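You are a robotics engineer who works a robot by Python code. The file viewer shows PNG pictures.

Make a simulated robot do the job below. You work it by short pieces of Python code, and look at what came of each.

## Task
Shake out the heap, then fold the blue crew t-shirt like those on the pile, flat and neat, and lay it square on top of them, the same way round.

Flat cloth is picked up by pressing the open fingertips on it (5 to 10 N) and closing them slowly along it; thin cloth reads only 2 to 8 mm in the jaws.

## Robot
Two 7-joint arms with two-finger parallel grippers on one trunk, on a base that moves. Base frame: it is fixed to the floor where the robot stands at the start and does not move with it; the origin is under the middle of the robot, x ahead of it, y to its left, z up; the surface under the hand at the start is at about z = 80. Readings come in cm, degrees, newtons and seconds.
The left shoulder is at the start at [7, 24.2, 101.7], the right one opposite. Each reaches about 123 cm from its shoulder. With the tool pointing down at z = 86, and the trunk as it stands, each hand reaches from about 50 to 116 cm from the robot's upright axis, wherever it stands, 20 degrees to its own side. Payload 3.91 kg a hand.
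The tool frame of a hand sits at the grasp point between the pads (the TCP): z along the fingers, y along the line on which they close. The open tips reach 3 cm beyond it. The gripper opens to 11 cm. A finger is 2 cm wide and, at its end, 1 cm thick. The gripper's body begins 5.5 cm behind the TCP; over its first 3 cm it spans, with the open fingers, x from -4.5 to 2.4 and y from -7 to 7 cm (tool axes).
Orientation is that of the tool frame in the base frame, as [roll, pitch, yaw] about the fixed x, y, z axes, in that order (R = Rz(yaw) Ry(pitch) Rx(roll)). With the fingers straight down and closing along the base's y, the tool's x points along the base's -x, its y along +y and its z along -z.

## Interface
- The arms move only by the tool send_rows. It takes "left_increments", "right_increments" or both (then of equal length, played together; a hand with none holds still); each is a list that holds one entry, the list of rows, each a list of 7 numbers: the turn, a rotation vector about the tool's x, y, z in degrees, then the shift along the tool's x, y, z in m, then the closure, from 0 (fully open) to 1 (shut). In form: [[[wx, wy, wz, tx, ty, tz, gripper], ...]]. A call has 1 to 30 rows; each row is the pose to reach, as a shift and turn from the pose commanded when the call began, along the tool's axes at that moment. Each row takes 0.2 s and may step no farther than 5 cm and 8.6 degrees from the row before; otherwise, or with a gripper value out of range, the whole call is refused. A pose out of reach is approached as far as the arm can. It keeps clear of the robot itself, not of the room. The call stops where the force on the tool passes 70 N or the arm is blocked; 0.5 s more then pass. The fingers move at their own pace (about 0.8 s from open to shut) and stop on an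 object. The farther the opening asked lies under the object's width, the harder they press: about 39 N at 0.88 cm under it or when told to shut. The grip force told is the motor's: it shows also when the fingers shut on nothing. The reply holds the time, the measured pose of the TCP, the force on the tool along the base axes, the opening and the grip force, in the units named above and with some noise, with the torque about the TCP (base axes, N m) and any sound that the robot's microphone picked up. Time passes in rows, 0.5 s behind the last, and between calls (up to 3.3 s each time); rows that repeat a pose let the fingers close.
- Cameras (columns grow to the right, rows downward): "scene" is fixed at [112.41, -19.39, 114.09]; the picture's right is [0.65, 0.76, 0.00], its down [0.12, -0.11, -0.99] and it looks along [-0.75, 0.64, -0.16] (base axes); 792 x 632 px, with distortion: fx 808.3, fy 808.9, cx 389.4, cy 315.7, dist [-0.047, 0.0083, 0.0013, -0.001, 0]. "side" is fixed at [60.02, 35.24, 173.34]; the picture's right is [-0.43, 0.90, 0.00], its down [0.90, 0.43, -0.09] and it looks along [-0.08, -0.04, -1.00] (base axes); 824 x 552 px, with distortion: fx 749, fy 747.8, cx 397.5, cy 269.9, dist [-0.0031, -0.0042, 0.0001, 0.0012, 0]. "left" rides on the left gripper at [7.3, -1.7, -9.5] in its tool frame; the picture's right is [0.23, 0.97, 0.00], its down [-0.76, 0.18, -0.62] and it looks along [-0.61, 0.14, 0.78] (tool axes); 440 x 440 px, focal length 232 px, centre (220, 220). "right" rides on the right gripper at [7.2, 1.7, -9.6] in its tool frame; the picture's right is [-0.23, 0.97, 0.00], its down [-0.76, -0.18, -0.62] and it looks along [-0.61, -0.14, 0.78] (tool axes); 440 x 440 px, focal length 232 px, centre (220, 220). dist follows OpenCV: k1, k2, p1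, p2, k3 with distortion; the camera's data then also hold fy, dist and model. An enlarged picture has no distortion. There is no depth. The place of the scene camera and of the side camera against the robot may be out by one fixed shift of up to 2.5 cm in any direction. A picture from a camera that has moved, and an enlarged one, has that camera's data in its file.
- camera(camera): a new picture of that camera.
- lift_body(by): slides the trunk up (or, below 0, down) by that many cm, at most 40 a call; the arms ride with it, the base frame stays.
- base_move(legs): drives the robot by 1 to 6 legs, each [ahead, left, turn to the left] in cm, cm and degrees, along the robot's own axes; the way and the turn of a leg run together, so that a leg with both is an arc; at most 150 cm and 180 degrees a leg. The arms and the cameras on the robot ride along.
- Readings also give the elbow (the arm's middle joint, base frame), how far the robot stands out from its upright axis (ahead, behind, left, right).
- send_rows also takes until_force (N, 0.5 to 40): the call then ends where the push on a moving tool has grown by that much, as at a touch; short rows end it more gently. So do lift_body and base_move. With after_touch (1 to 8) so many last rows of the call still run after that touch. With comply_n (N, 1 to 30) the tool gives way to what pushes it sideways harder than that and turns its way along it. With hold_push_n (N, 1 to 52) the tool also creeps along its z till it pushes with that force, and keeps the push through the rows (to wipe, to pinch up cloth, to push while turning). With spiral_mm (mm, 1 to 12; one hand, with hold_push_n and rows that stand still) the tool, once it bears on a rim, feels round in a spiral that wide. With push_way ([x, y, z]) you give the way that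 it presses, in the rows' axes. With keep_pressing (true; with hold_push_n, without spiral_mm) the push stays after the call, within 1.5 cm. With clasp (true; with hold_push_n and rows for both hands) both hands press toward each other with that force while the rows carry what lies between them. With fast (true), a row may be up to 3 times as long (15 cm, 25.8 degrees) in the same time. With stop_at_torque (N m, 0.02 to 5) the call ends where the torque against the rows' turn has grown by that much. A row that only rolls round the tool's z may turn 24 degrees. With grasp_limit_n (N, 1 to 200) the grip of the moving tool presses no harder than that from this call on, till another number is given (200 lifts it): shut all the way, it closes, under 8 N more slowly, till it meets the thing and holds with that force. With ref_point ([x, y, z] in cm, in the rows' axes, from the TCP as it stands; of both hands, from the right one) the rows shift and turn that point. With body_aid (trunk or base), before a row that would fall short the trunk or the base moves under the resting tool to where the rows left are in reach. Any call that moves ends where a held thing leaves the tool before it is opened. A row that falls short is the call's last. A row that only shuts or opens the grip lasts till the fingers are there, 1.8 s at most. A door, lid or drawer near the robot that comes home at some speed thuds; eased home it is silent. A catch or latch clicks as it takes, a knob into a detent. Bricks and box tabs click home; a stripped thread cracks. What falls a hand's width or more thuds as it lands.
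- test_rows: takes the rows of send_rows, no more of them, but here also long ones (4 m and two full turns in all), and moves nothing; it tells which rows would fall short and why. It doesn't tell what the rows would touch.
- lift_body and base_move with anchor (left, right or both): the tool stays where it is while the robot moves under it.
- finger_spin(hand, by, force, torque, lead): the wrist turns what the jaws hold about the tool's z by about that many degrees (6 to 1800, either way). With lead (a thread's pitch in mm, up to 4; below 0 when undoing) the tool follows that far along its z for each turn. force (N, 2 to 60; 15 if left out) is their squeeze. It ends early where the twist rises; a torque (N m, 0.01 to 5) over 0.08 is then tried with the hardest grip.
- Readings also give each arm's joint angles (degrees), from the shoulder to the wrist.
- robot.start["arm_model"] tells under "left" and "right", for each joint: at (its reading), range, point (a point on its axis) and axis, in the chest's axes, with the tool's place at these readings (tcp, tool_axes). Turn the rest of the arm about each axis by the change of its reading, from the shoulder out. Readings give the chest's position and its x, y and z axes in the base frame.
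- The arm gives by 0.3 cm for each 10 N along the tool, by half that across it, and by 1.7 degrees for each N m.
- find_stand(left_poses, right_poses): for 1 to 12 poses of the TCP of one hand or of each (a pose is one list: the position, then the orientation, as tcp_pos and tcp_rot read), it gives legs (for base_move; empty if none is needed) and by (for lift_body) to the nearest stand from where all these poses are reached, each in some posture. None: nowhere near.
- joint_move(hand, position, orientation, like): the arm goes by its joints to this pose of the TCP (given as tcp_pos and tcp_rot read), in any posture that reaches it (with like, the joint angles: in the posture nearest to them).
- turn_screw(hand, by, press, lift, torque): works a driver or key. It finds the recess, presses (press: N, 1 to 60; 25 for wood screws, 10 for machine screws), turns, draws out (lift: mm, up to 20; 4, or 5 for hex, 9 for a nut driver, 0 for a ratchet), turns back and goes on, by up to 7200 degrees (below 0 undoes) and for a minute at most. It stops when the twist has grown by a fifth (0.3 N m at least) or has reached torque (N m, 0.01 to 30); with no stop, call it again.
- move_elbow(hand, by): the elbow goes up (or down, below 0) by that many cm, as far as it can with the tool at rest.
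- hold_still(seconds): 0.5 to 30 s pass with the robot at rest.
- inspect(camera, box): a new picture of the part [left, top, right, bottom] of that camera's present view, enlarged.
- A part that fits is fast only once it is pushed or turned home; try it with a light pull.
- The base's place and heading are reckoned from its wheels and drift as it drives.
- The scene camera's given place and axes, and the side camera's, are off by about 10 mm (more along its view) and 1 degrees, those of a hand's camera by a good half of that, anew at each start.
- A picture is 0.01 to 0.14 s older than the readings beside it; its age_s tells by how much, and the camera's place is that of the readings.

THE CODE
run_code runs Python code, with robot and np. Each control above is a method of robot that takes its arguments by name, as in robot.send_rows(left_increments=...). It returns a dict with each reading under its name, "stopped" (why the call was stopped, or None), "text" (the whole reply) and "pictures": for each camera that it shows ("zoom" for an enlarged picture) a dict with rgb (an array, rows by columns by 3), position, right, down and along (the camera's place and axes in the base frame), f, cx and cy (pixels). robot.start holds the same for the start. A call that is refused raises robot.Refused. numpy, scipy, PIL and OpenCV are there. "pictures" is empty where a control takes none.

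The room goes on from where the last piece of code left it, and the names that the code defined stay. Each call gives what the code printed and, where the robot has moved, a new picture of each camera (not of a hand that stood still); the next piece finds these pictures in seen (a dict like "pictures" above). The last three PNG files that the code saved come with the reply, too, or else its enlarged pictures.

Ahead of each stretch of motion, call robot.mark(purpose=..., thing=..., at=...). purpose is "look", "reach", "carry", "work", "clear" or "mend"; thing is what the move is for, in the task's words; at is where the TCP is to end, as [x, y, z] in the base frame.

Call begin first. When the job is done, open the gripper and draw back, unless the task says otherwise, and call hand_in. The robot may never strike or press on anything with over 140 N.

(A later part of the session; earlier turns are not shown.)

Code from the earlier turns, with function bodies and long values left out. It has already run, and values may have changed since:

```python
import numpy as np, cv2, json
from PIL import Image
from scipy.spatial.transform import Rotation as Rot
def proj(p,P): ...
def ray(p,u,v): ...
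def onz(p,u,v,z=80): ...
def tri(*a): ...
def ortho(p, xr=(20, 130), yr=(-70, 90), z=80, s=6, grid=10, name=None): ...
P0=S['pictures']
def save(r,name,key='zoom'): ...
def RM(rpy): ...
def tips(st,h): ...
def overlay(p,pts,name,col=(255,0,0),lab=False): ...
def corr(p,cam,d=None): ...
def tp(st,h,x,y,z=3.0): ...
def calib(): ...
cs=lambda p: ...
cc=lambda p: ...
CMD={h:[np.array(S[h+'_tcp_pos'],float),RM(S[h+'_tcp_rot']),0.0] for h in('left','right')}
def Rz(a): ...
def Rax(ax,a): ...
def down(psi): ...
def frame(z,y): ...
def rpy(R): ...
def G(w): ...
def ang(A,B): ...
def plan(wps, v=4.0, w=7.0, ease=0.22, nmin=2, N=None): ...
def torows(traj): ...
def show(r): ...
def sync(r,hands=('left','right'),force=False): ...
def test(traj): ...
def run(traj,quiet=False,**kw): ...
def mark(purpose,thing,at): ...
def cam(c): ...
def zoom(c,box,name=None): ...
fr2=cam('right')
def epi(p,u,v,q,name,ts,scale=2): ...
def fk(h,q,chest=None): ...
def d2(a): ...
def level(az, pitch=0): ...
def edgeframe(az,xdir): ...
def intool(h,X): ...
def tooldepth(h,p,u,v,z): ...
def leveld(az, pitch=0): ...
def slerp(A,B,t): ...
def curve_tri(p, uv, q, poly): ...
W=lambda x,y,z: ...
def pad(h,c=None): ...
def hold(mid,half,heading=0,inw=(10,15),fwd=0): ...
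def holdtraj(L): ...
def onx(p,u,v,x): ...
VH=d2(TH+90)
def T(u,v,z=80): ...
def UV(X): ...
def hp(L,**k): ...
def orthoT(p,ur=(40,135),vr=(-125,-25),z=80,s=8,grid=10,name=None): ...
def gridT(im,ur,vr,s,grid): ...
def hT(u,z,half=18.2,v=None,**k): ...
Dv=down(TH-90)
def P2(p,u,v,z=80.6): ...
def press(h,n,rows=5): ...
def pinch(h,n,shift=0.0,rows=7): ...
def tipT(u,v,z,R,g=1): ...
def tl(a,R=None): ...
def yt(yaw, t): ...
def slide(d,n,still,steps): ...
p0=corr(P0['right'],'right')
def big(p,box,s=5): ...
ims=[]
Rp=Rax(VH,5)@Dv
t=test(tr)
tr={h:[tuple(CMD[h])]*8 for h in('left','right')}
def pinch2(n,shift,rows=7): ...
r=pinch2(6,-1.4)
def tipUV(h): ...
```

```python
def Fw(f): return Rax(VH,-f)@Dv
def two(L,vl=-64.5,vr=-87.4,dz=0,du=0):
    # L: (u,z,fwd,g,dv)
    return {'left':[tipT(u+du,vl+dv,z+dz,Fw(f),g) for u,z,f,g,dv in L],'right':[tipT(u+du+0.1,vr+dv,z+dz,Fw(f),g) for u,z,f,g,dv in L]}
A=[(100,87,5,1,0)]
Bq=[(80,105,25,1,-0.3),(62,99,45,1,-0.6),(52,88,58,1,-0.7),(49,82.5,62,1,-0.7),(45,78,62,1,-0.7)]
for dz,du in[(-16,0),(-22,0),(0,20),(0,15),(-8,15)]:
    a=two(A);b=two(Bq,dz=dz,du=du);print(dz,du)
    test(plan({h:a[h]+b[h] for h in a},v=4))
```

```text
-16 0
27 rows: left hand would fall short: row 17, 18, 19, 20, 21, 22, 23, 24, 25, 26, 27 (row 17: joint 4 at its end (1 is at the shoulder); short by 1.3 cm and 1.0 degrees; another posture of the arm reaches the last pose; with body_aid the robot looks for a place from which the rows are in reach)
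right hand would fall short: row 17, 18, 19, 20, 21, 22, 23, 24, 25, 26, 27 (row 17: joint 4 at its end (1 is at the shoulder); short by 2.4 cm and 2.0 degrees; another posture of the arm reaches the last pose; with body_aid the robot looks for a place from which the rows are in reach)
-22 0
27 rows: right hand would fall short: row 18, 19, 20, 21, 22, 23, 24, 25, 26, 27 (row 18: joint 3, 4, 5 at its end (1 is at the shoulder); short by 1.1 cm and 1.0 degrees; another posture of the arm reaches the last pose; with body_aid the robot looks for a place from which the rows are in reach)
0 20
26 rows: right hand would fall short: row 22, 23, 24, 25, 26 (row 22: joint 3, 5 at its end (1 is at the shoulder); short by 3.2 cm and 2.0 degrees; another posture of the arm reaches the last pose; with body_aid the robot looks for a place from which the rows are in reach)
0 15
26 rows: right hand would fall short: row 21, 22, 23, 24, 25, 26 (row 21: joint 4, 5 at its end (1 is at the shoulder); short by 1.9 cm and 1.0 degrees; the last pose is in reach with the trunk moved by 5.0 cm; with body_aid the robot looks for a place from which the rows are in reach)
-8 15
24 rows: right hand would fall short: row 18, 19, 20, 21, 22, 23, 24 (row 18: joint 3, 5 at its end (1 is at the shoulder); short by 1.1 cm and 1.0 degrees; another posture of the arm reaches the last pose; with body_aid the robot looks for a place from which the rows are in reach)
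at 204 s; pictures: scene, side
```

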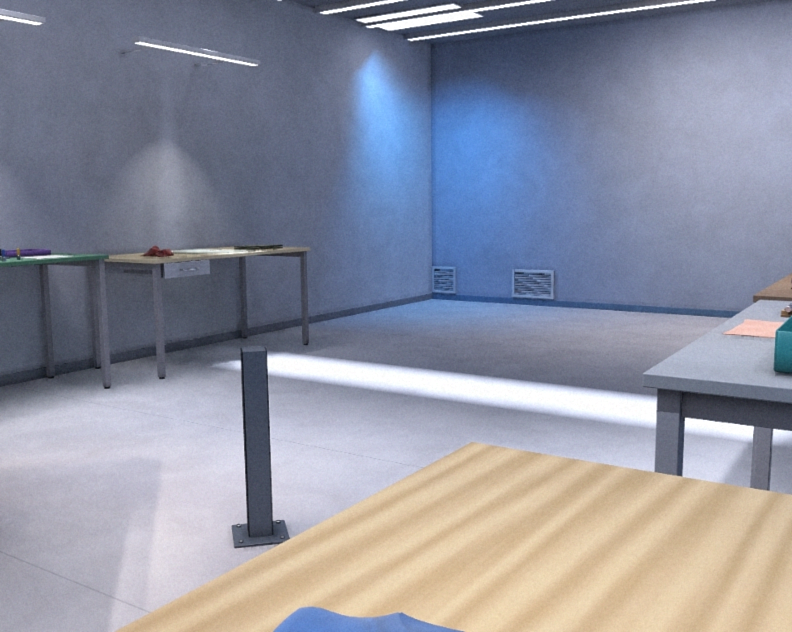

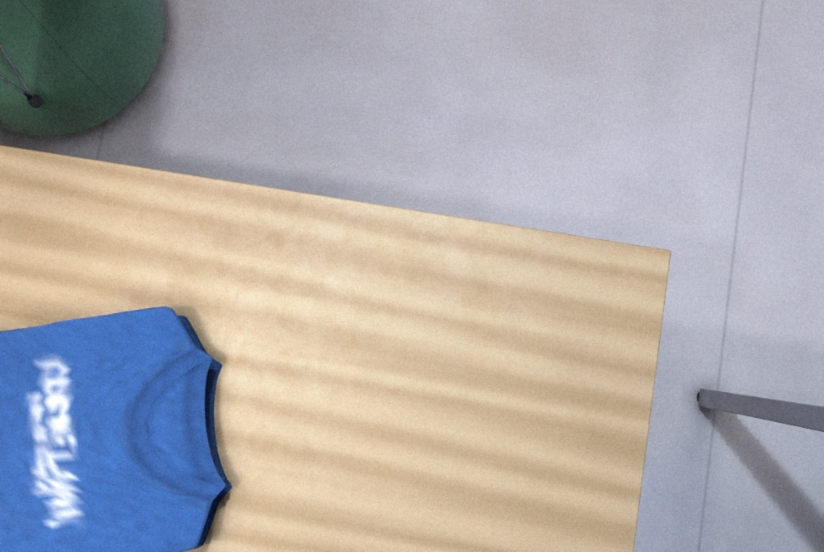

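```python
def tq(traj):
    n=len(next(iter(traj.values())));idx=np.unique(np.linspace(0,n-1,min(n,30)).round().astype(int))
    return robot.test_rows(**torows({h:[L[i] for i in idx] for h,L in traj.items()}))['text'][:230].replace('\n',' | ')
for dz,du,f in[(0,25,62),(0,30,62),(0,35,62),(0,25,55),(0,20,50),(0,25,50),(8,25,62),(14,25,62),(8,30,62)]:
    Bq=[(80,105,25,1,-0.3),(62,99,f-15,1,-0.6),(52,88,f-4,1,-0.7),(49,82.5,f,1,-0.7),(45,78,f,1,-0.7),(49.5,78,f,1,-0.7)]
    a=two(A);b=two(Bq,dz=dz,du=du)
    print(dz,du,f,tq(plan({h:a[h]+b[h] for h in a},v=4)))
```

```text
0 25 62 right hand would fall short: row 22, 23, 24, 25, 26, 27, 28 (row 22: joint 3, 5 at its end (1 is at the shoulder); short by 1.1 cm and 1.0 degrees; another posture of the arm reaches the last pose; with body_aid the robot looks fo
0 30 62 right hand would fall short: row 23, 24, 25, 26, 27, 28, 29 (row 23: joint 3, 5 at its end (1 is at the shoulder); short by 1.1 cm and 1.0 degrees; another posture of the arm reaches the last pose; with body_aid the robot looks fo
0 35 62 right hand would fall short: row 24, 25, 26, 27, 28, 29 (row 24: joint 3, 5 at its end (1 is at the shoulder); short by 3.5 cm and 1.0 degrees; another posture of the arm reaches the last pose; with body_aid the robot looks for a 
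0 25 55 every row is in reach
0 20 50 every row is in reach
0 25 50 every row is in reach
8 25 62 every row is in reach
14 25 62 every row is in reach
8 30 62 every row is in reach
at 204 s; pictures: scene, side
```

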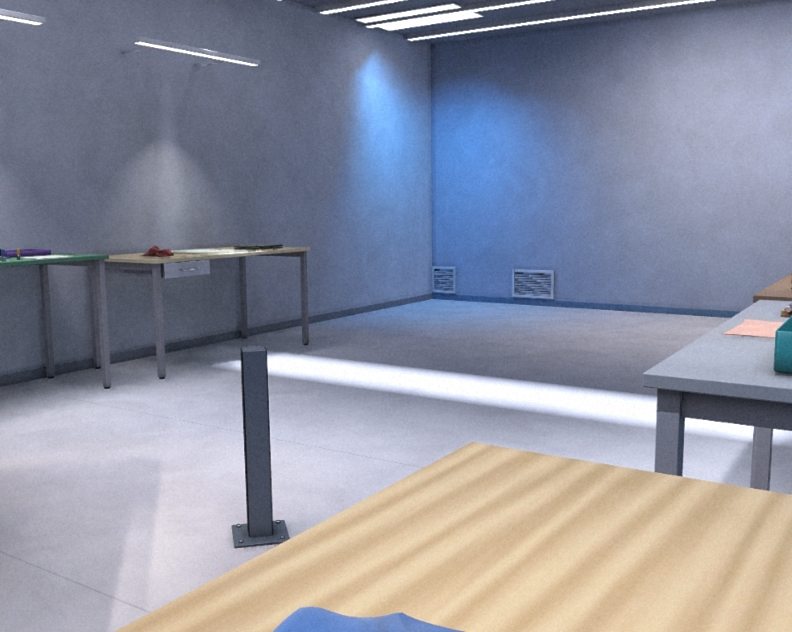

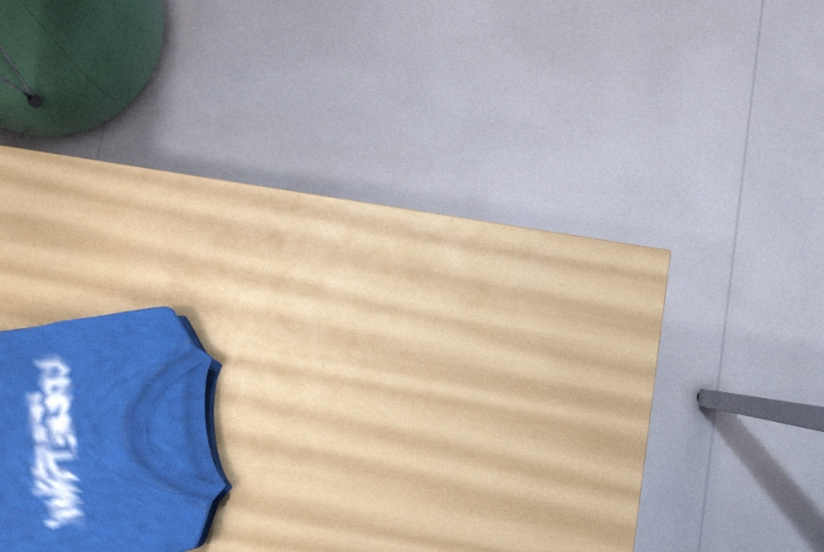

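```python
mark('work','fold the blue crew t-shirt in half',T(47,-76.5,84))
tr=plan(two([(108,86,0,1,0),(101,95.5,8,1,0),(92,102.5,18,1,-0.2)]),v=3)
t=test(tr);assert 'every row' in t['text']
r=run(tr)
```

```text
13 rows: every row is in reach
t 206.8 stopped: None
  left [105.79, -35.56, 104.98] [162.0, 0.0, 107.2] F [0.4, 0.0, -0.4] w 0.56 gf 5.3 q [110.7, 35.3, -106.6, 100.0, 88.9, -74.6, -25.3] el [60.8, -5.6, 128.9]
  right [112.63, -57.44, 105.11] [162.2, -0.1, 106.9] F [-0.2, 0.6, -0.6] w 0.28 gf 38.9 q [122.9, 31.7, -123.6, 100.1, -81.2, 62.7, -27.3] el [88.6, -104.5, 137.8]
at 207 s; pictures: scene, right, left, side
```

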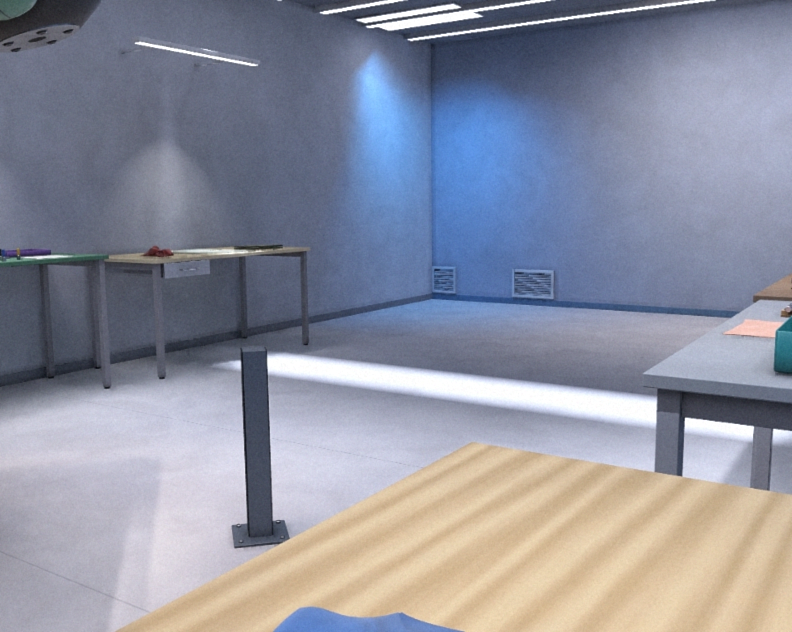

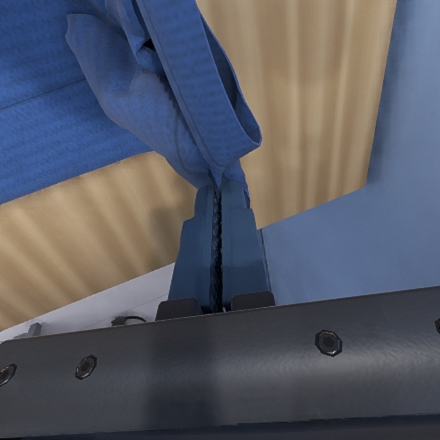

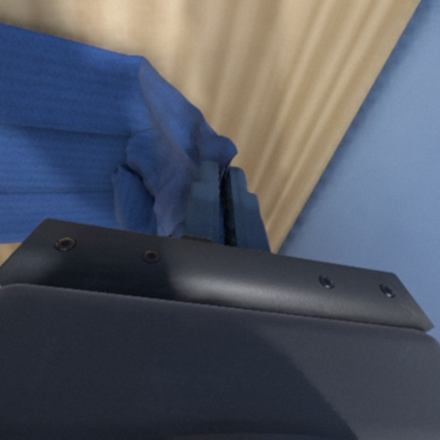

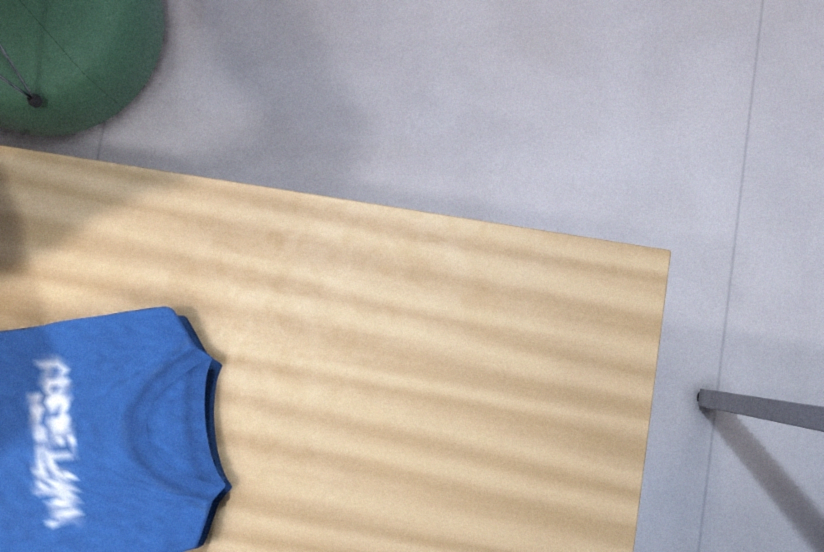

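```python
a=zoom('right',[40,0,280,220],'a.png');b=zoom('left',[80,40,280,240],'b.png')
```

```text
at 208 s; pictures: a.png, b.png
```

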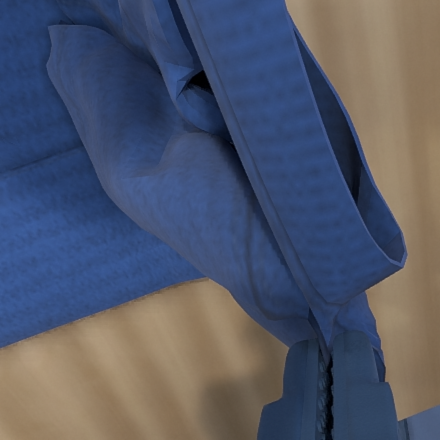

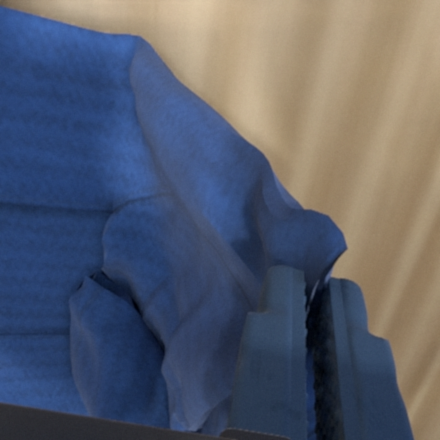

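```python
r=robot.base_move(legs=[[-24,0,0]]);sync(r,force=True);show(r);print(r['robot x, y, heading'],tipUV('left'),tipUV('right'))
fl=cam('left');fr=cam('right')
a=zoom('right',[40,0,300,260],'a.png');b=zoom('left',[40,0,340,280],'b.png')
A1=orthoT(fl,ur=(40,100),vr=(-100,-50),s=9,grid=5,z=80.3);A2=orthoT(fr,ur=(40,100),vr=(-120,-70),s=9,grid=5,z=80.3);Image.fromarray(np.hstack([A1,A2])).save('c.png')
```

```text
t 209.7 stopped: None
  left [82.51, -42.91, 105.18] [161.6, 0.0, 107.1] F [-0.5, -0.8, -0.5] w 0.56 gf 5.3 q [110.8, 35.4, -106.6, 100.3, 88.7, -74.5, -25.1] el [37.7, -12.8, 129.0]
  right [89.3, -64.79, 105.29] [161.8, 0.0, 106.8] F [-0.5, 0.5, -0.2] w 0.28 gf 39.0 q [123.0, 31.7, -123.7, 100.3, -81.6, 62.7, -27.0] el [65.3, -111.8, 137.9]
[4.53, -78.21, 17.1] [ 67.42 -65.04 102.33] [ 67.55 -87.95 102.44]
at 210 s; pictures: scene, right, left, side, a.png, b.png, c.png
```

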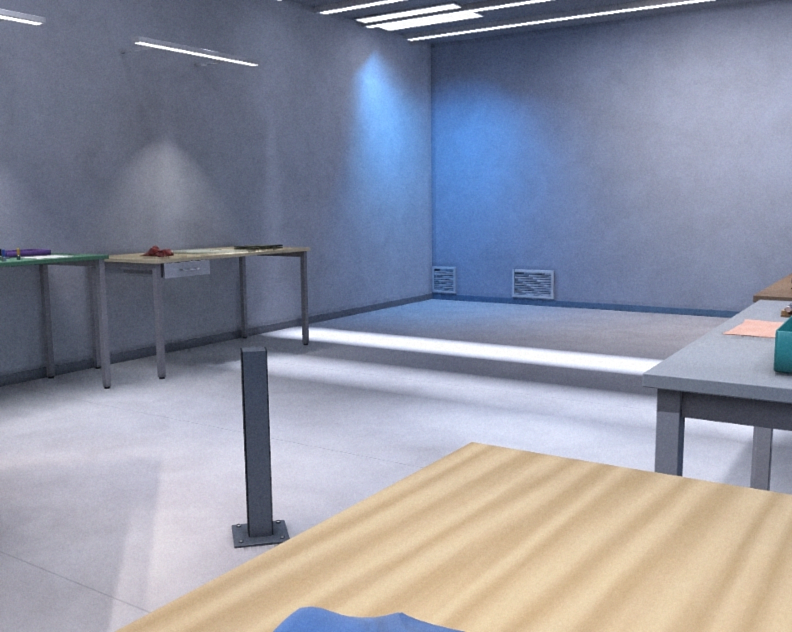

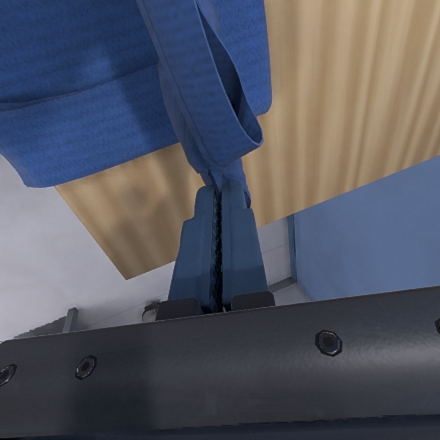

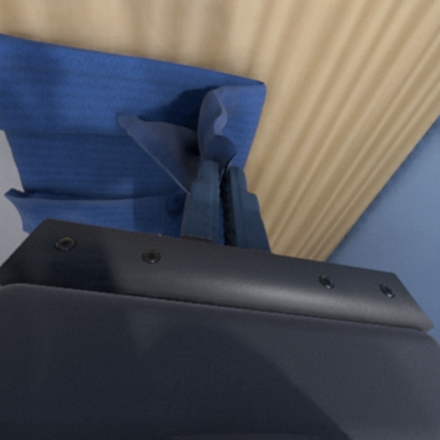

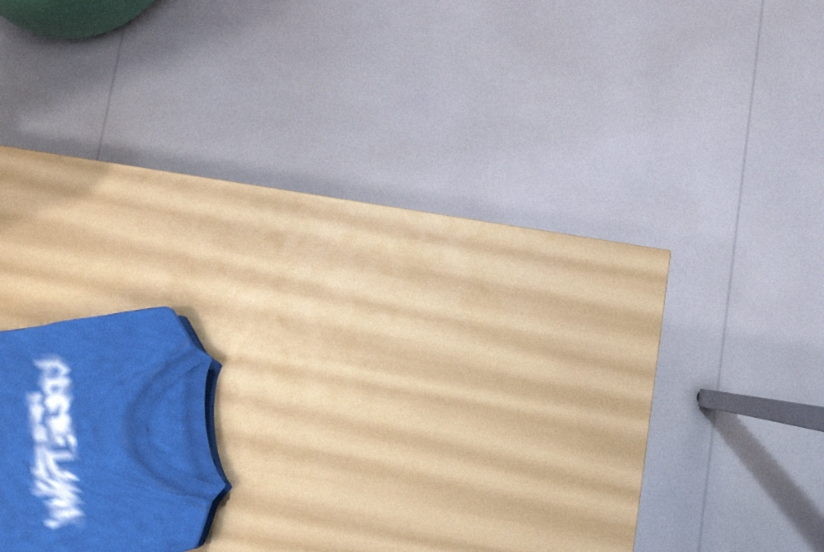

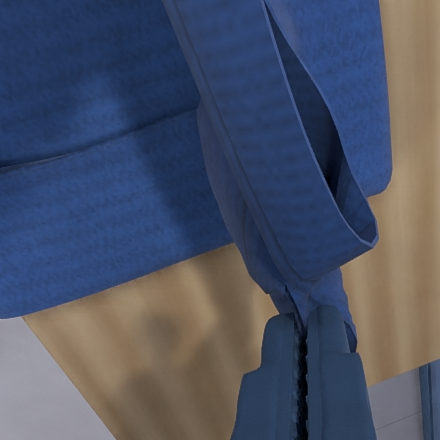

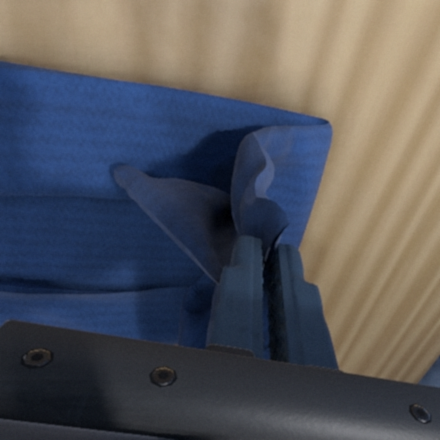

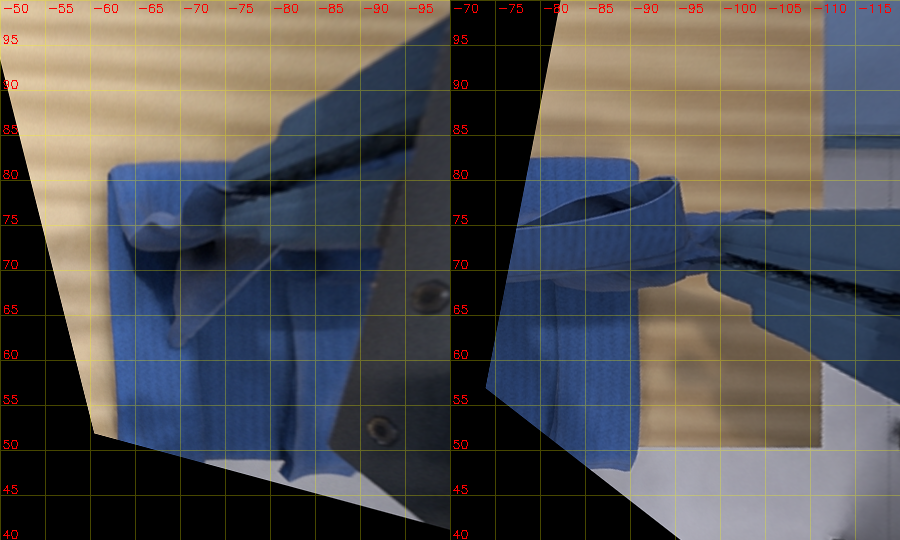

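```python
tr=plan(two([(59,96.5,35,1,-0.7),(52,88.5,50,1,-0.8),(49.6,83.6,55,1,-0.8)]),v=2.6,w=6)
t=test(tr);assert 'every row' in t['text']
r=run(tr)
fl=cam('left');fr=cam('right')
a=zoom('left',[100,60,340,300],'a.png');b=zoom('right',[100,60,340,300],'b.png')
```

```text
15 rows: every row is in reach
t 214.1 stopped: None
  left [64.25, -48.74, 85.24] [125.1, 0.0, 106.8] F [0.1, -0.3, -0.3] w 0.55 gf 4.6 q [96.4, 39.9, -120.9, 134.5, 18.4, -82.3, 21.9] el [36.6, -9.1, 116.6]
  right [71.02, -70.62, 85.22] [125.2, -0.1, 106.9] F [-0.1, 0.4, -0.5] w 0.28 gf 38.9 q [104.3, 38.1, -130.1, 134.9, -161.1, 78.5, 28.5] el [69.3, -116.1, 122.3]
at 215 s; pictures: scene, right, left, side, a.png, b.png
```

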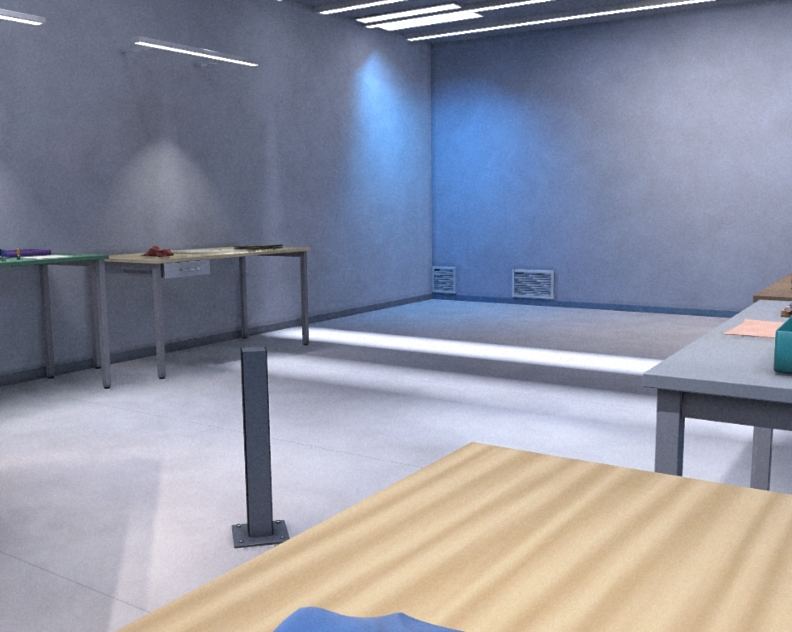

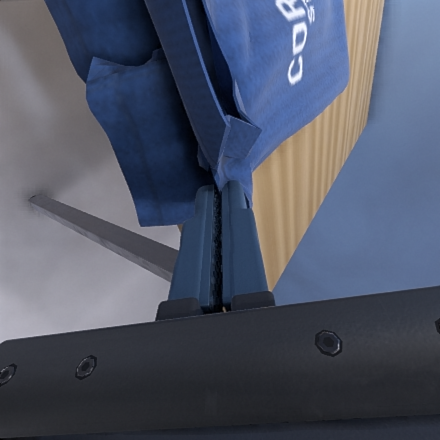

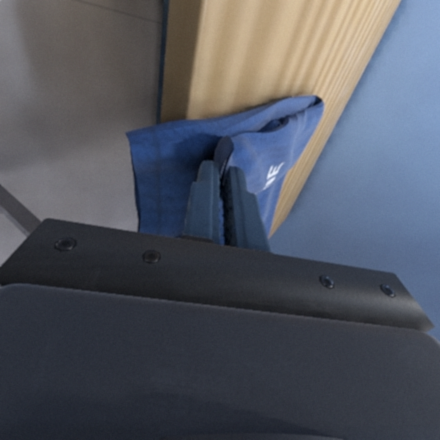

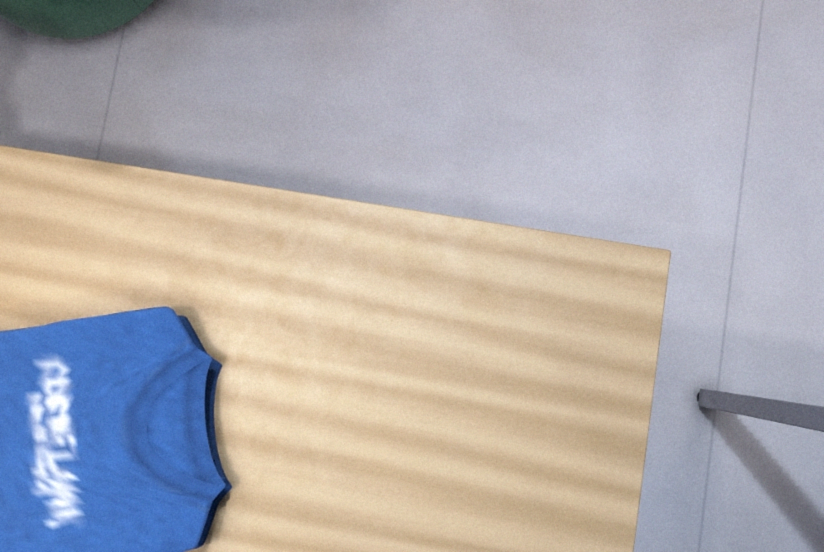

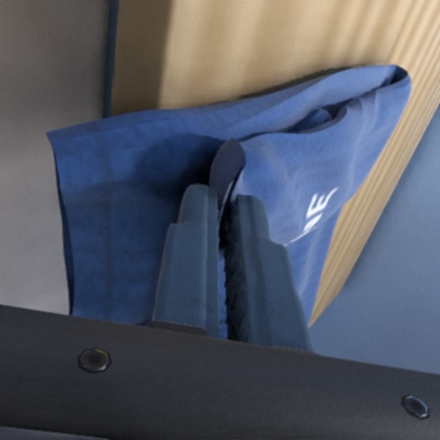

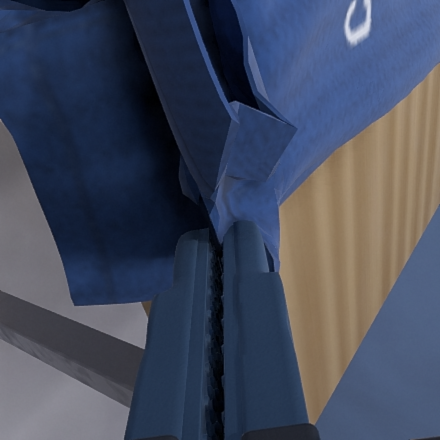

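```python
def onv(p,u,v,vv): d=ray(p,u,v);return UV(p['position']+d*(vv-p['position']@VH)/(d@VH))
print('cams',UV(fl['position']),UV(fr['position']))
for vv in(-63,-63.7): print('hemL',onv(fl,126,133,vv))
for vv in(-61.8,-62.5): print('foldL',onv(fl,323,101,vv),UV(onz(fl,323,101,81.2)))
print('hemR',onv(fr,141,226,-90.6),'foldR',onv(fr,347,85,-90.3),UV(onz(fr,347,85,81.8)))
print('table edge',UV(onz(fl,190,118,80)),UV(onz(fl,204,0,80)),UV(onz(fr,181,226,80)))
print('cornerL',onv(a,232,142,-63.2),'neckR',onv(b,296,128,-83.8),'neck base',onv(b,218,180,-85.5))
```

```text
cams [ 37.87 -58.2   89.62] [ 41.55 -81.17  91.23]
hemL [ 45.19 -63.    80.16]
hemL [ 46.25 -63.7   78.78]
foldL [ 71.06 -61.8   83.08] [ 80.59 -62.83  81.2 ]
foldL [ 77.51 -62.5   81.81] [ 80.59 -62.83  81.2 ]
hemR [ 47.7  -90.6   76.83] foldR [ 80.99 -90.3   83.03] [ 86.9  -91.67  81.8 ]
table edge [ 50.1  -62.83  80.  ] [ 49.86 -57.27  80.  ] [ 48.85 -90.6   80.  ]
cornerL [ 50.82 -63.2   82.5 ] neckR [ 48.4  -83.8   87.39] neck base [ 49.42 -85.5   84.42]
at 215 s; pictures: none, as the robot has not moved
```

```python
VL,VR=-65.5,-88.1
F55=Fw(55);yy=UV(F55[:,1])
def byU(u,z,w,R=F55):   # upper finger's tip at (u,z)
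    y=UV(R[:,1]);return u-y[0]*w/2,z-y[2]*w/2
def byD(u,z,w,R=F55):
    y=UV(R[:,1]);return u+y[0]*w/2,z+y[2]*w/2
def both(L): return {'left':[tipT(u,VL,z,R,g) for u,z,R,g in L],'right':[tipT(u,VR,z,R,g) for u,z,R,g in L]}
t1=plan(both([(48.2,82.3,F55,1)]),v=1.0)
t2=both([(*byU(u,z,w),F55,G(w)) for u,z,w in[(48.4,82.5,1.3),(48.4,82.5,2.2),(48.2,82.3,2.4),(47.4,82.0,2.4),(46.4,81.7,2.4),(45.2,81.4,2.4),(44,81.1,2.4),(43,81,2.4)]])
tr={h:t1[h]+[t1[h][-1]]+t2[h] for h in t1}
t=test(tr);assert 'every row' in t['text']
r=run(tr)
fl=cam('left');fr=cam('right')
a=zoom('left',[130,60,370,300],'a.png');b=zoom('right',[130,20,370,260],'b.png')
```

```text
12 rows: every row is in reach
t 217.4 stopped: None
  left [57.27, -50.96, 81.61] [125.3, 0.0, 106.8] F [-0.1, -0.3, -0.1] w 2.45 gf 0.1 q [91.6, 38.4, -124.0, 140.0, 12.1, -90.1, 26.6] el [37.7, -9.9, 112.8]
  right [63.88, -72.61, 81.68] [125.0, 0.1, 107.1] F [-0.1, -0.1, -0.6] w 2.52 gf 0.1 q [111.5, 23.6, -146.8, 140.7, -164.5, 83.1, 50.6] el [70.2, -104.0, 129.2]
at 218 s; pictures: scene, right, left, side, a.png, b.png
```

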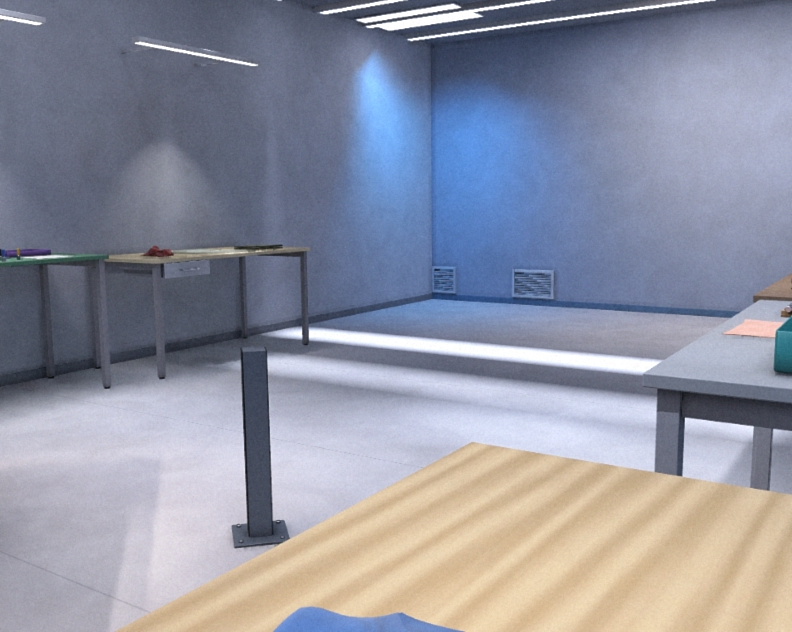

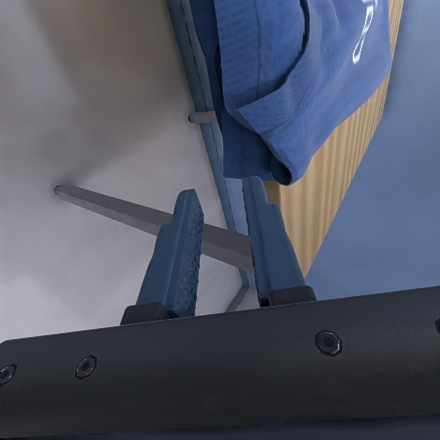

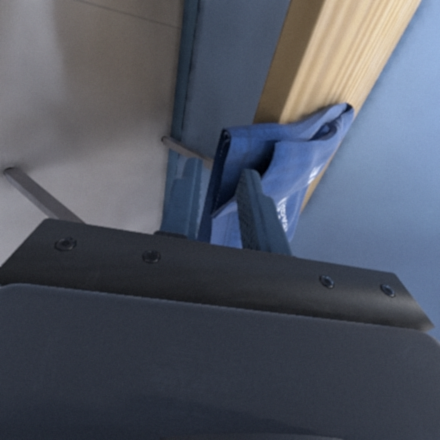

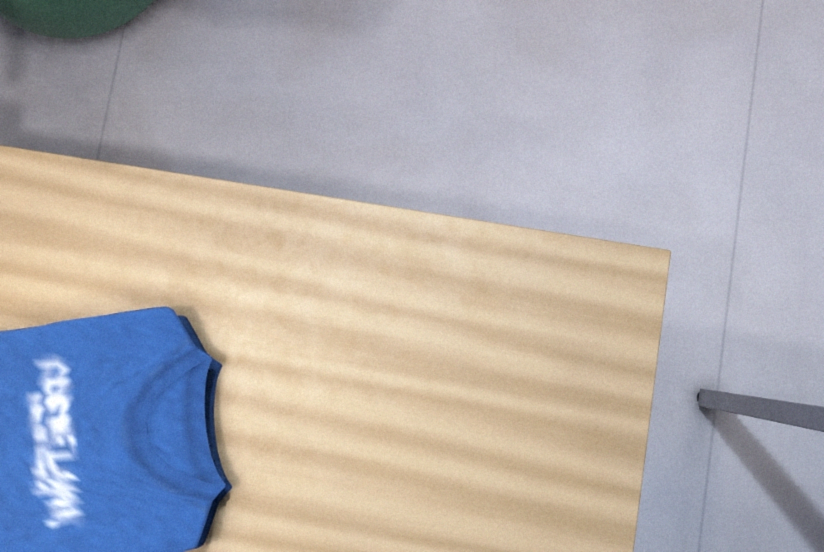

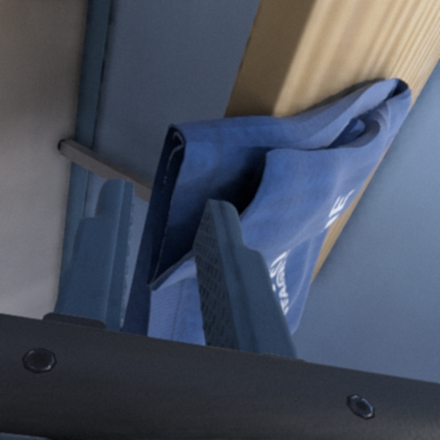

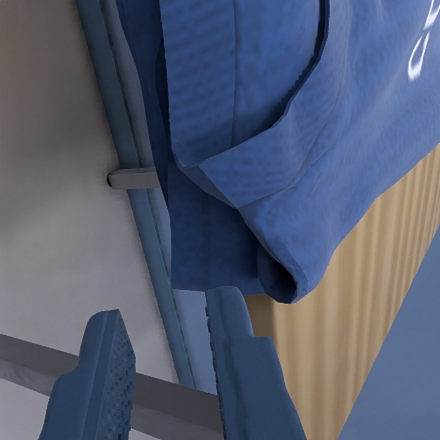

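```python
print('cams',UV(fl['position']),UV(fr['position']))
def rayUV(p,u,v,ds):
    d=ray(p,u,v);return np.array([UV(p['position']+d*t) for t in ds])
print('table edge L',UV(onz(a,272,113,80)),UV(onz(a,303,0,80)),'R',UV(onz(b,272,305,80)),UV(onz(b,280,340,80)))
print('hemL\n',rayUV(a,175,124,[17,18,19,20,21]))
print('shL\n',rayUV(a,267,151,[16,17,18,19,20]))
print('neckL\n',rayUV(a,152,285,[15,16,17,18,19]))
print('hemR\n',rayUV(b,171,288,[16,17,18,19,20]))
print('shR\n',rayUV(b,295,303,[15,16,17,18,19]))
print('neckR\n',rayUV(b,178,160,[11,12,13,14,15]))
print('foldL\n',rayUV(a,405,85,[44,46,48,50]))
c=zoom('left',[230,80,370,220],'a.png');d=zoom('right',[260,0,440,180],'b.png')
```

```text
cams [ 30.6  -58.29  85.98] [ 34.12 -80.95  87.64]
table edge L [ 48.65 -62.43  80.  ] [ 47.49 -58.58  80.  ] R [ 49.6  -91.66  80.  ] [ 50.15 -94.05  80.  ]
hemL
 [[ 44.76 -63.17  77.91]
 [ 45.59 -63.46  77.44]
 [ 46.42 -63.75  76.96]
 [ 47.25 -64.03  76.49]
 [ 48.08 -64.32  76.02]]
shL
 [[ 45.26 -62.84  81.44]
 [ 46.18 -63.12  81.16]
 [ 47.1  -63.41  80.88]
 [ 48.01 -63.69  80.59]
 [ 48.93 -63.98  80.31]]
neckL
 [[ 41.23 -67.38  80.56]
 [ 41.94 -67.99  80.2 ]
 [ 42.65 -68.59  79.84]
 [ 43.36 -69.2   79.48]
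 [ 44.07 -69.81  79.12]]
hemR
 [[ 44.9  -88.28  78.37]
 [ 45.58 -88.74  77.79]
 [ 46.25 -89.19  77.21]
 [ 46.92 -89.65  76.63]
 [ 47.6  -90.11  76.05]]
shR
 [[ 45.85 -88.87  82.68]
 [ 46.64 -89.39  82.35]
 [ 47.42 -89.92  82.02]
 [ 48.2  -90.45  81.69]
 [ 48.98 -90.98  81.35]]
neckR
 [[ 42.8  -83.32  81.31]
 [ 43.59 -83.53  80.73]
 [ 44.38 -83.75  80.16]
 [ 45.16 -83.97  79.58]
 [ 45.95 -84.18  79.01]]
foldL
 [[ 74.19 -62.41  81.48]
 [ 76.17 -62.6   81.27]
 [ 78.15 -62.78  81.07]
 [ 80.13 -62.97  80.86]]
at 218 s; pictures: a.png, b.png
```

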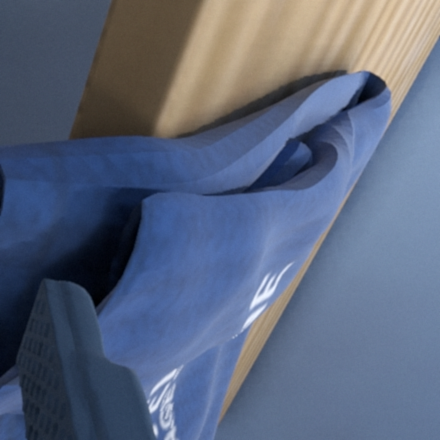

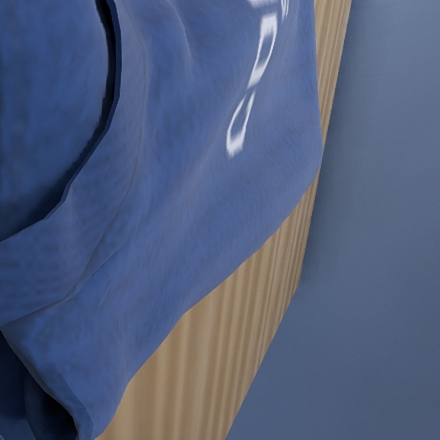

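```python
VL,VR=-65.8,-87.6
def scoop(f,dz=0):
    R=Fw(f);L=[(*byD(42.5,75,9,R),R,G(9)),(*byD(46,73.9,11,R),R,0),(*byD(48.9,73.9,11,R),R,0),(*byD(49.0,77,9,R),R,G(9)),(*byD(49.0,79.6,7,R),R,G(7))]
    return both([(u,z+dz,R,g) for u,z,R,g in L])
for f,dz in[(55,0),(58,0),(60,0),(60,6),(63,6),(63,10),(66,10)]:
    print(f,dz,tq(plan(scoop(f,dz),v=1.8)))
```

```text
55 0 every row is in reach
58 0 right hand would fall short: row 2, 3, 4, 5, 6 (row 2: joint 3, 5 at its end (1 is at the shoulder); short by 0.9 cm and 1.0 degrees; another posture of the arm reaches the last pose; with body_aid the robot looks for a place from
60 0 right hand would fall short: row 2, 3, 4, 5, 6, 7, 8 (row 2: joint 3, 5 at its end (1 is at the shoulder); short by 1.2 cm and 2.0 degrees; another posture of the arm reaches the last pose; with body_aid the robot looks for a plac
60 6 every row is in reach
63 6 right hand would fall short: row 5, 6, 7, 8 (row 5: joint 3, 5 at its end (1 is at the shoulder); short by 1.6 cm and 2.0 degrees; another posture of the arm reaches the last pose; with body_aid the robot looks for a place from wh
63 10 every row is in reach
66 10 every row is in reach
at 218 s; pictures: scene, side
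```

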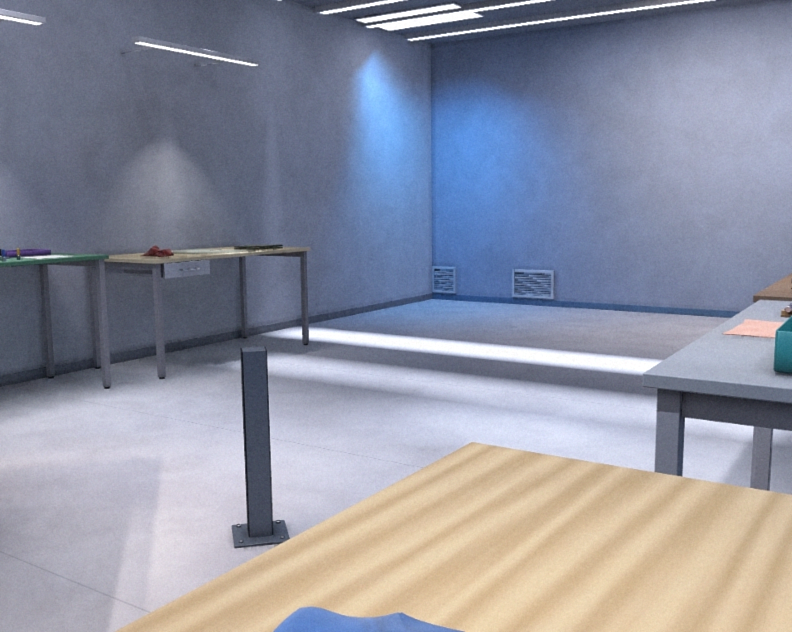

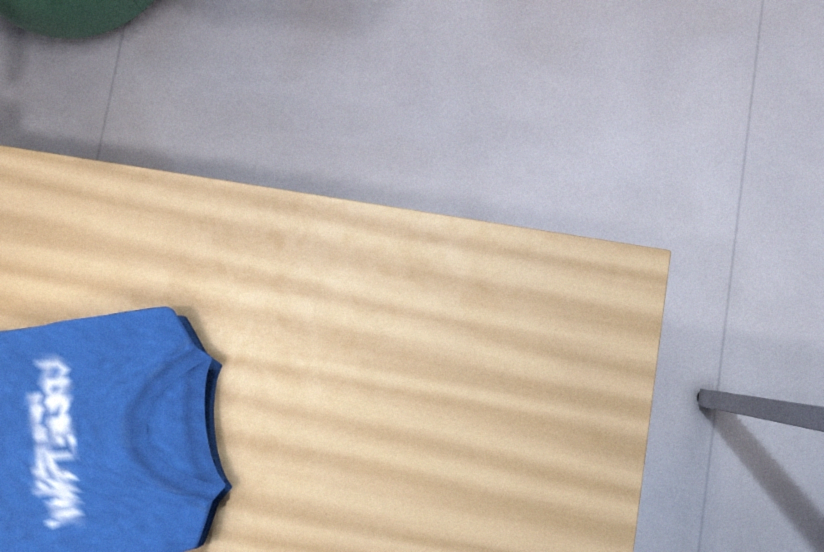

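```python
def scoop2(f,dz=0):
    R=Fw(f);L=[(*byD(42.5,75,9,R),R,G(9)),(*byD(49.3,74.5,9.5,R),R,G(9.5)),(*byD(48,77,8,R),R,G(8)),(*byD(49.3,79.7,5,R),R,G(5)),(50,81,R,1),(53,92,Fw(50),1)]
    return both([(u,z+dz,R,g) for u,z,R,g in L])
for f,dz in[(70,14),(75,14),(75,18),(80,18),(80,22),(85,22),(85,26),(90,26),(90,30)]:
    print(f,dz,tq(plan(scoop2(f,dz),v=3,w=6)))
```

```text
70 14 left hand would fall short: row 6 (row 6: joint 4 at its end (1 is at the shoulder); short by 1.0 cm and 1.0 degrees; another posture of the arm reaches the last pose; with body_aid the robot looks for a place from which the rows 
75 14 left hand would fall short: row 6 (row 6: joint 4 at its end (1 is at the shoulder); short by 1.6 cm and 3.0 degrees; another posture of the arm reaches the last pose; with body_aid the robot looks for a place from which the rows 
75 18 left hand would fall short: row 6, 7, 8 (row 6: joint 4 at its end (1 is at the shoulder); short by 2.0 cm and 2.0 degrees; another posture of the arm reaches the last pose; with body_aid the robot looks for a place from which the
80 18 left hand would fall short: row 6, 7, 8, 9 (row 6: joint 4 at its end (1 is at the shoulder); short by 1.0 cm and 1.0 degrees; another posture of the arm reaches the last pose; with body_aid the robot looks for a place from which 
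80 22 left hand would fall short: row 6, 7, 8, 9, 10, 11 (row 6: joint 4 at its end (1 is at the shoulder); short by 1.0 cm and 1.0 degrees; another posture of the arm reaches the last pose; with body_aid the robot looks for a place fro
85 22 left hand would fall short: row 6, 7, 8, 9, 10, 11 (row 6: joint 4 at its end (1 is at the shoulder); short by 1.0 cm and 1.0 degrees; another posture of the arm reaches the last pose; with body_aid the robot looks for a place fro
85 26 left hand would fall short: row 7, 8, 9, 10, 11, 12, 13 (row 7: joint 4 at its end (1 is at the shoulder); short by 2.9 cm and 3.0 degrees; another posture of the arm reaches the last pose; with body_aid the robot looks for a plac
90 26 left hand would fall short: row 7, 8, 9, 10, 11, 12, 13 (row 7: joint 4 at its end (1 is at the shoulder); short by 3.0 cm and 3.0 degrees; another posture of the arm reaches the last pose; with body_aid the robot looks for a plac
90 30 left hand would fall short: row 7, 8, 9, 10, 11, 12, 13, 14, 15, 16 (row 7: joint 4 at its end (1 is at the shoulder); short by 2.9 cm and 2.0 degrees; another posture of the arm reaches the last pose; with body_aid the robot look
at 218 s; pictures: scene, side
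```

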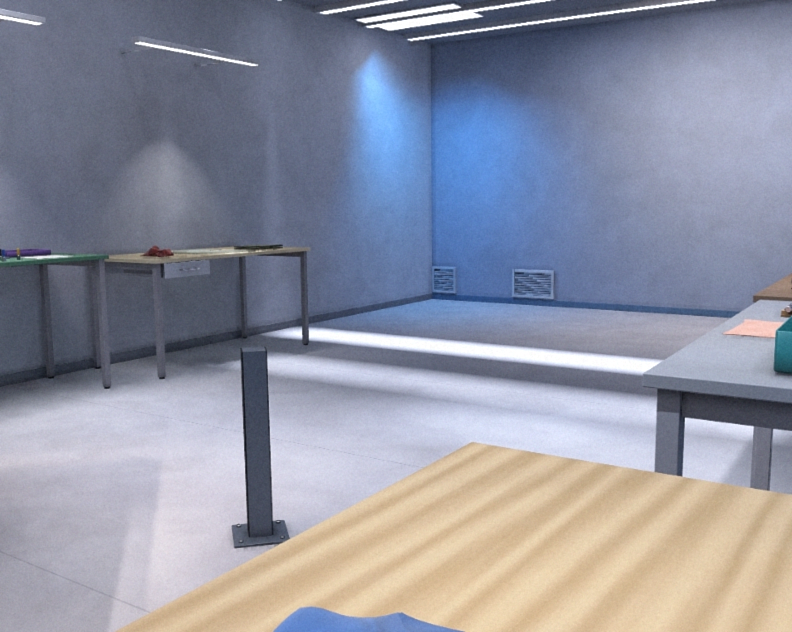

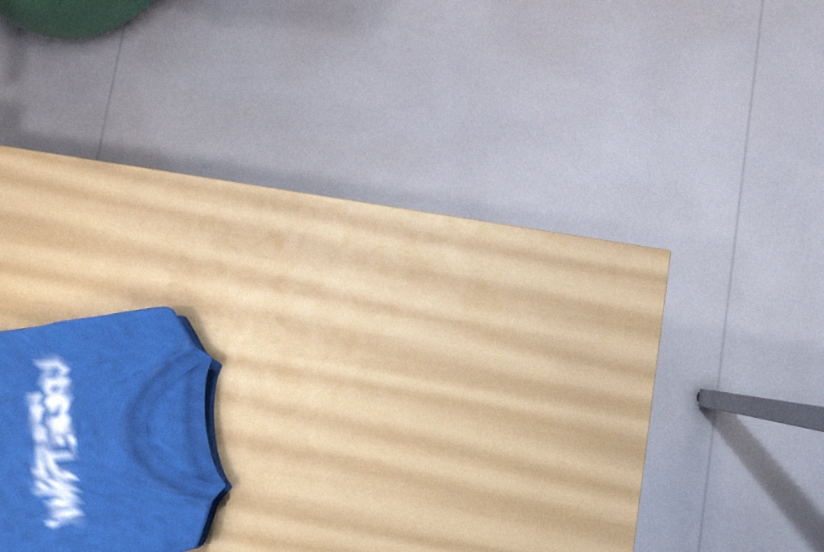

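```python
def Ry(a): return Rot.from_euler('y',a,degrees=True).as_matrix()
def bothB(L,beta,dz=0):
    return {'left':[tipT(u,VL,z+dz,R@Ry(-beta*k),g) for u,z,R,g,k in L],'right':[tipT(u,VR,z+dz,R@Ry(beta*k),g) for u,z,R,g,k in L]}
def scoop3(f,beta,dz):
    R=Fw(f);L=[(*byD(43,75.2,9,R),R,G(9),1),(*byD(49.2,75,9.5,R),R,G(9.5),1),(*byD(48,77.5,8,R),R,G(8),1),(*byD(49.2,79.7,5,R),R,G(5),1),(50,81,R,1,1),(53,92,Fw(50),1,1),(55,104,Fw(20),1,1)]
    return bothB(L,beta,dz)
for f,beta,dz in[(80,25,0),(80,35,0),(75,25,0),(80,25,8),(80,25,14),(85,25,14),(85,30,8),(90,30,14)]:
    print(f,beta,dz,tq(plan(scoop3(f,beta,dz),v=3,w=6)))
```

```text
80 25 0 right hand would fall short: row 3, 4, 5, 6, 7, 8, 9, 10, 11, 12, 13, 14, 15, 16, 17, 18 (row 3: joint 3, 5 at its end (1 is at the shoulder); short by 0.6 cm and 5.0 degrees; another posture of the arm reaches the last pose; with
80 35 0 right hand would fall short: row 3, 4, 5, 6, 7, 8, 9, 10, 11, 12, 13, 14, 15, 16, 17, 18, 19, 20 (row 3: joint 3, 5 at its end (1 is at the shoulder); short by 0.6 cm and 5.0 degrees; another posture of the arm reaches the last po
75 25 0 right hand would fall short: row 2, 3, 4, 5, 6, 7, 8, 9, 10, 11, 12, 13, 14, 15, 16 (row 2: joint 3, 5 at its end (1 is at the shoulder); short by 0.3 cm and 2.0 degrees; another posture of the arm reaches the last pose; with body
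80 25 8 right hand would fall short: row 2, 3, 4, 5, 6, 7, 8, 9, 10, 11, 12, 13, 14, 15, 16, 17 (row 2: joint 3, 5 at its end (1 is at the shoulder); short by 0.4 cm and 2.0 degrees; another posture of the arm reaches the last pose; with 
80 25 14 left hand would fall short: row 6, 7, 8, 9 (row 6: joint 4 at its end (1 is at the shoulder); short by 1.3 cm and 3.0 degrees; another posture of the arm reaches the last pose; with body_aid the robot looks for a place from which 
85 25 14 left hand would fall short: row 6, 7, 8, 9 (row 6: joint 4 at its end (1 is at the shoulder); short by 1.0 cm and 2.0 degrees; another posture of the arm reaches the last pose; with body_aid the robot looks for a place from which 
85 30 8 right hand would fall short: row 2, 3, 4, 5, 6, 7, 8, 9, 10, 11, 12, 13, 14, 15, 16, 17, 18, 19 (row 2: joint 3, 5 at its end (1 is at the shoulder); short by 0.3 cm and 2.0 degrees; another posture of the arm reaches the last pos
90 30 14 left hand would fall short: row 7, 8, 9, 10 (row 7: joint 4 at its end (1 is at the shoulder); short by 1.0 cm and 3.0 degrees; another posture of the arm reaches the last pose; with body_aid the robot looks for a place from which
at 218 s; pictures: scene, side
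```

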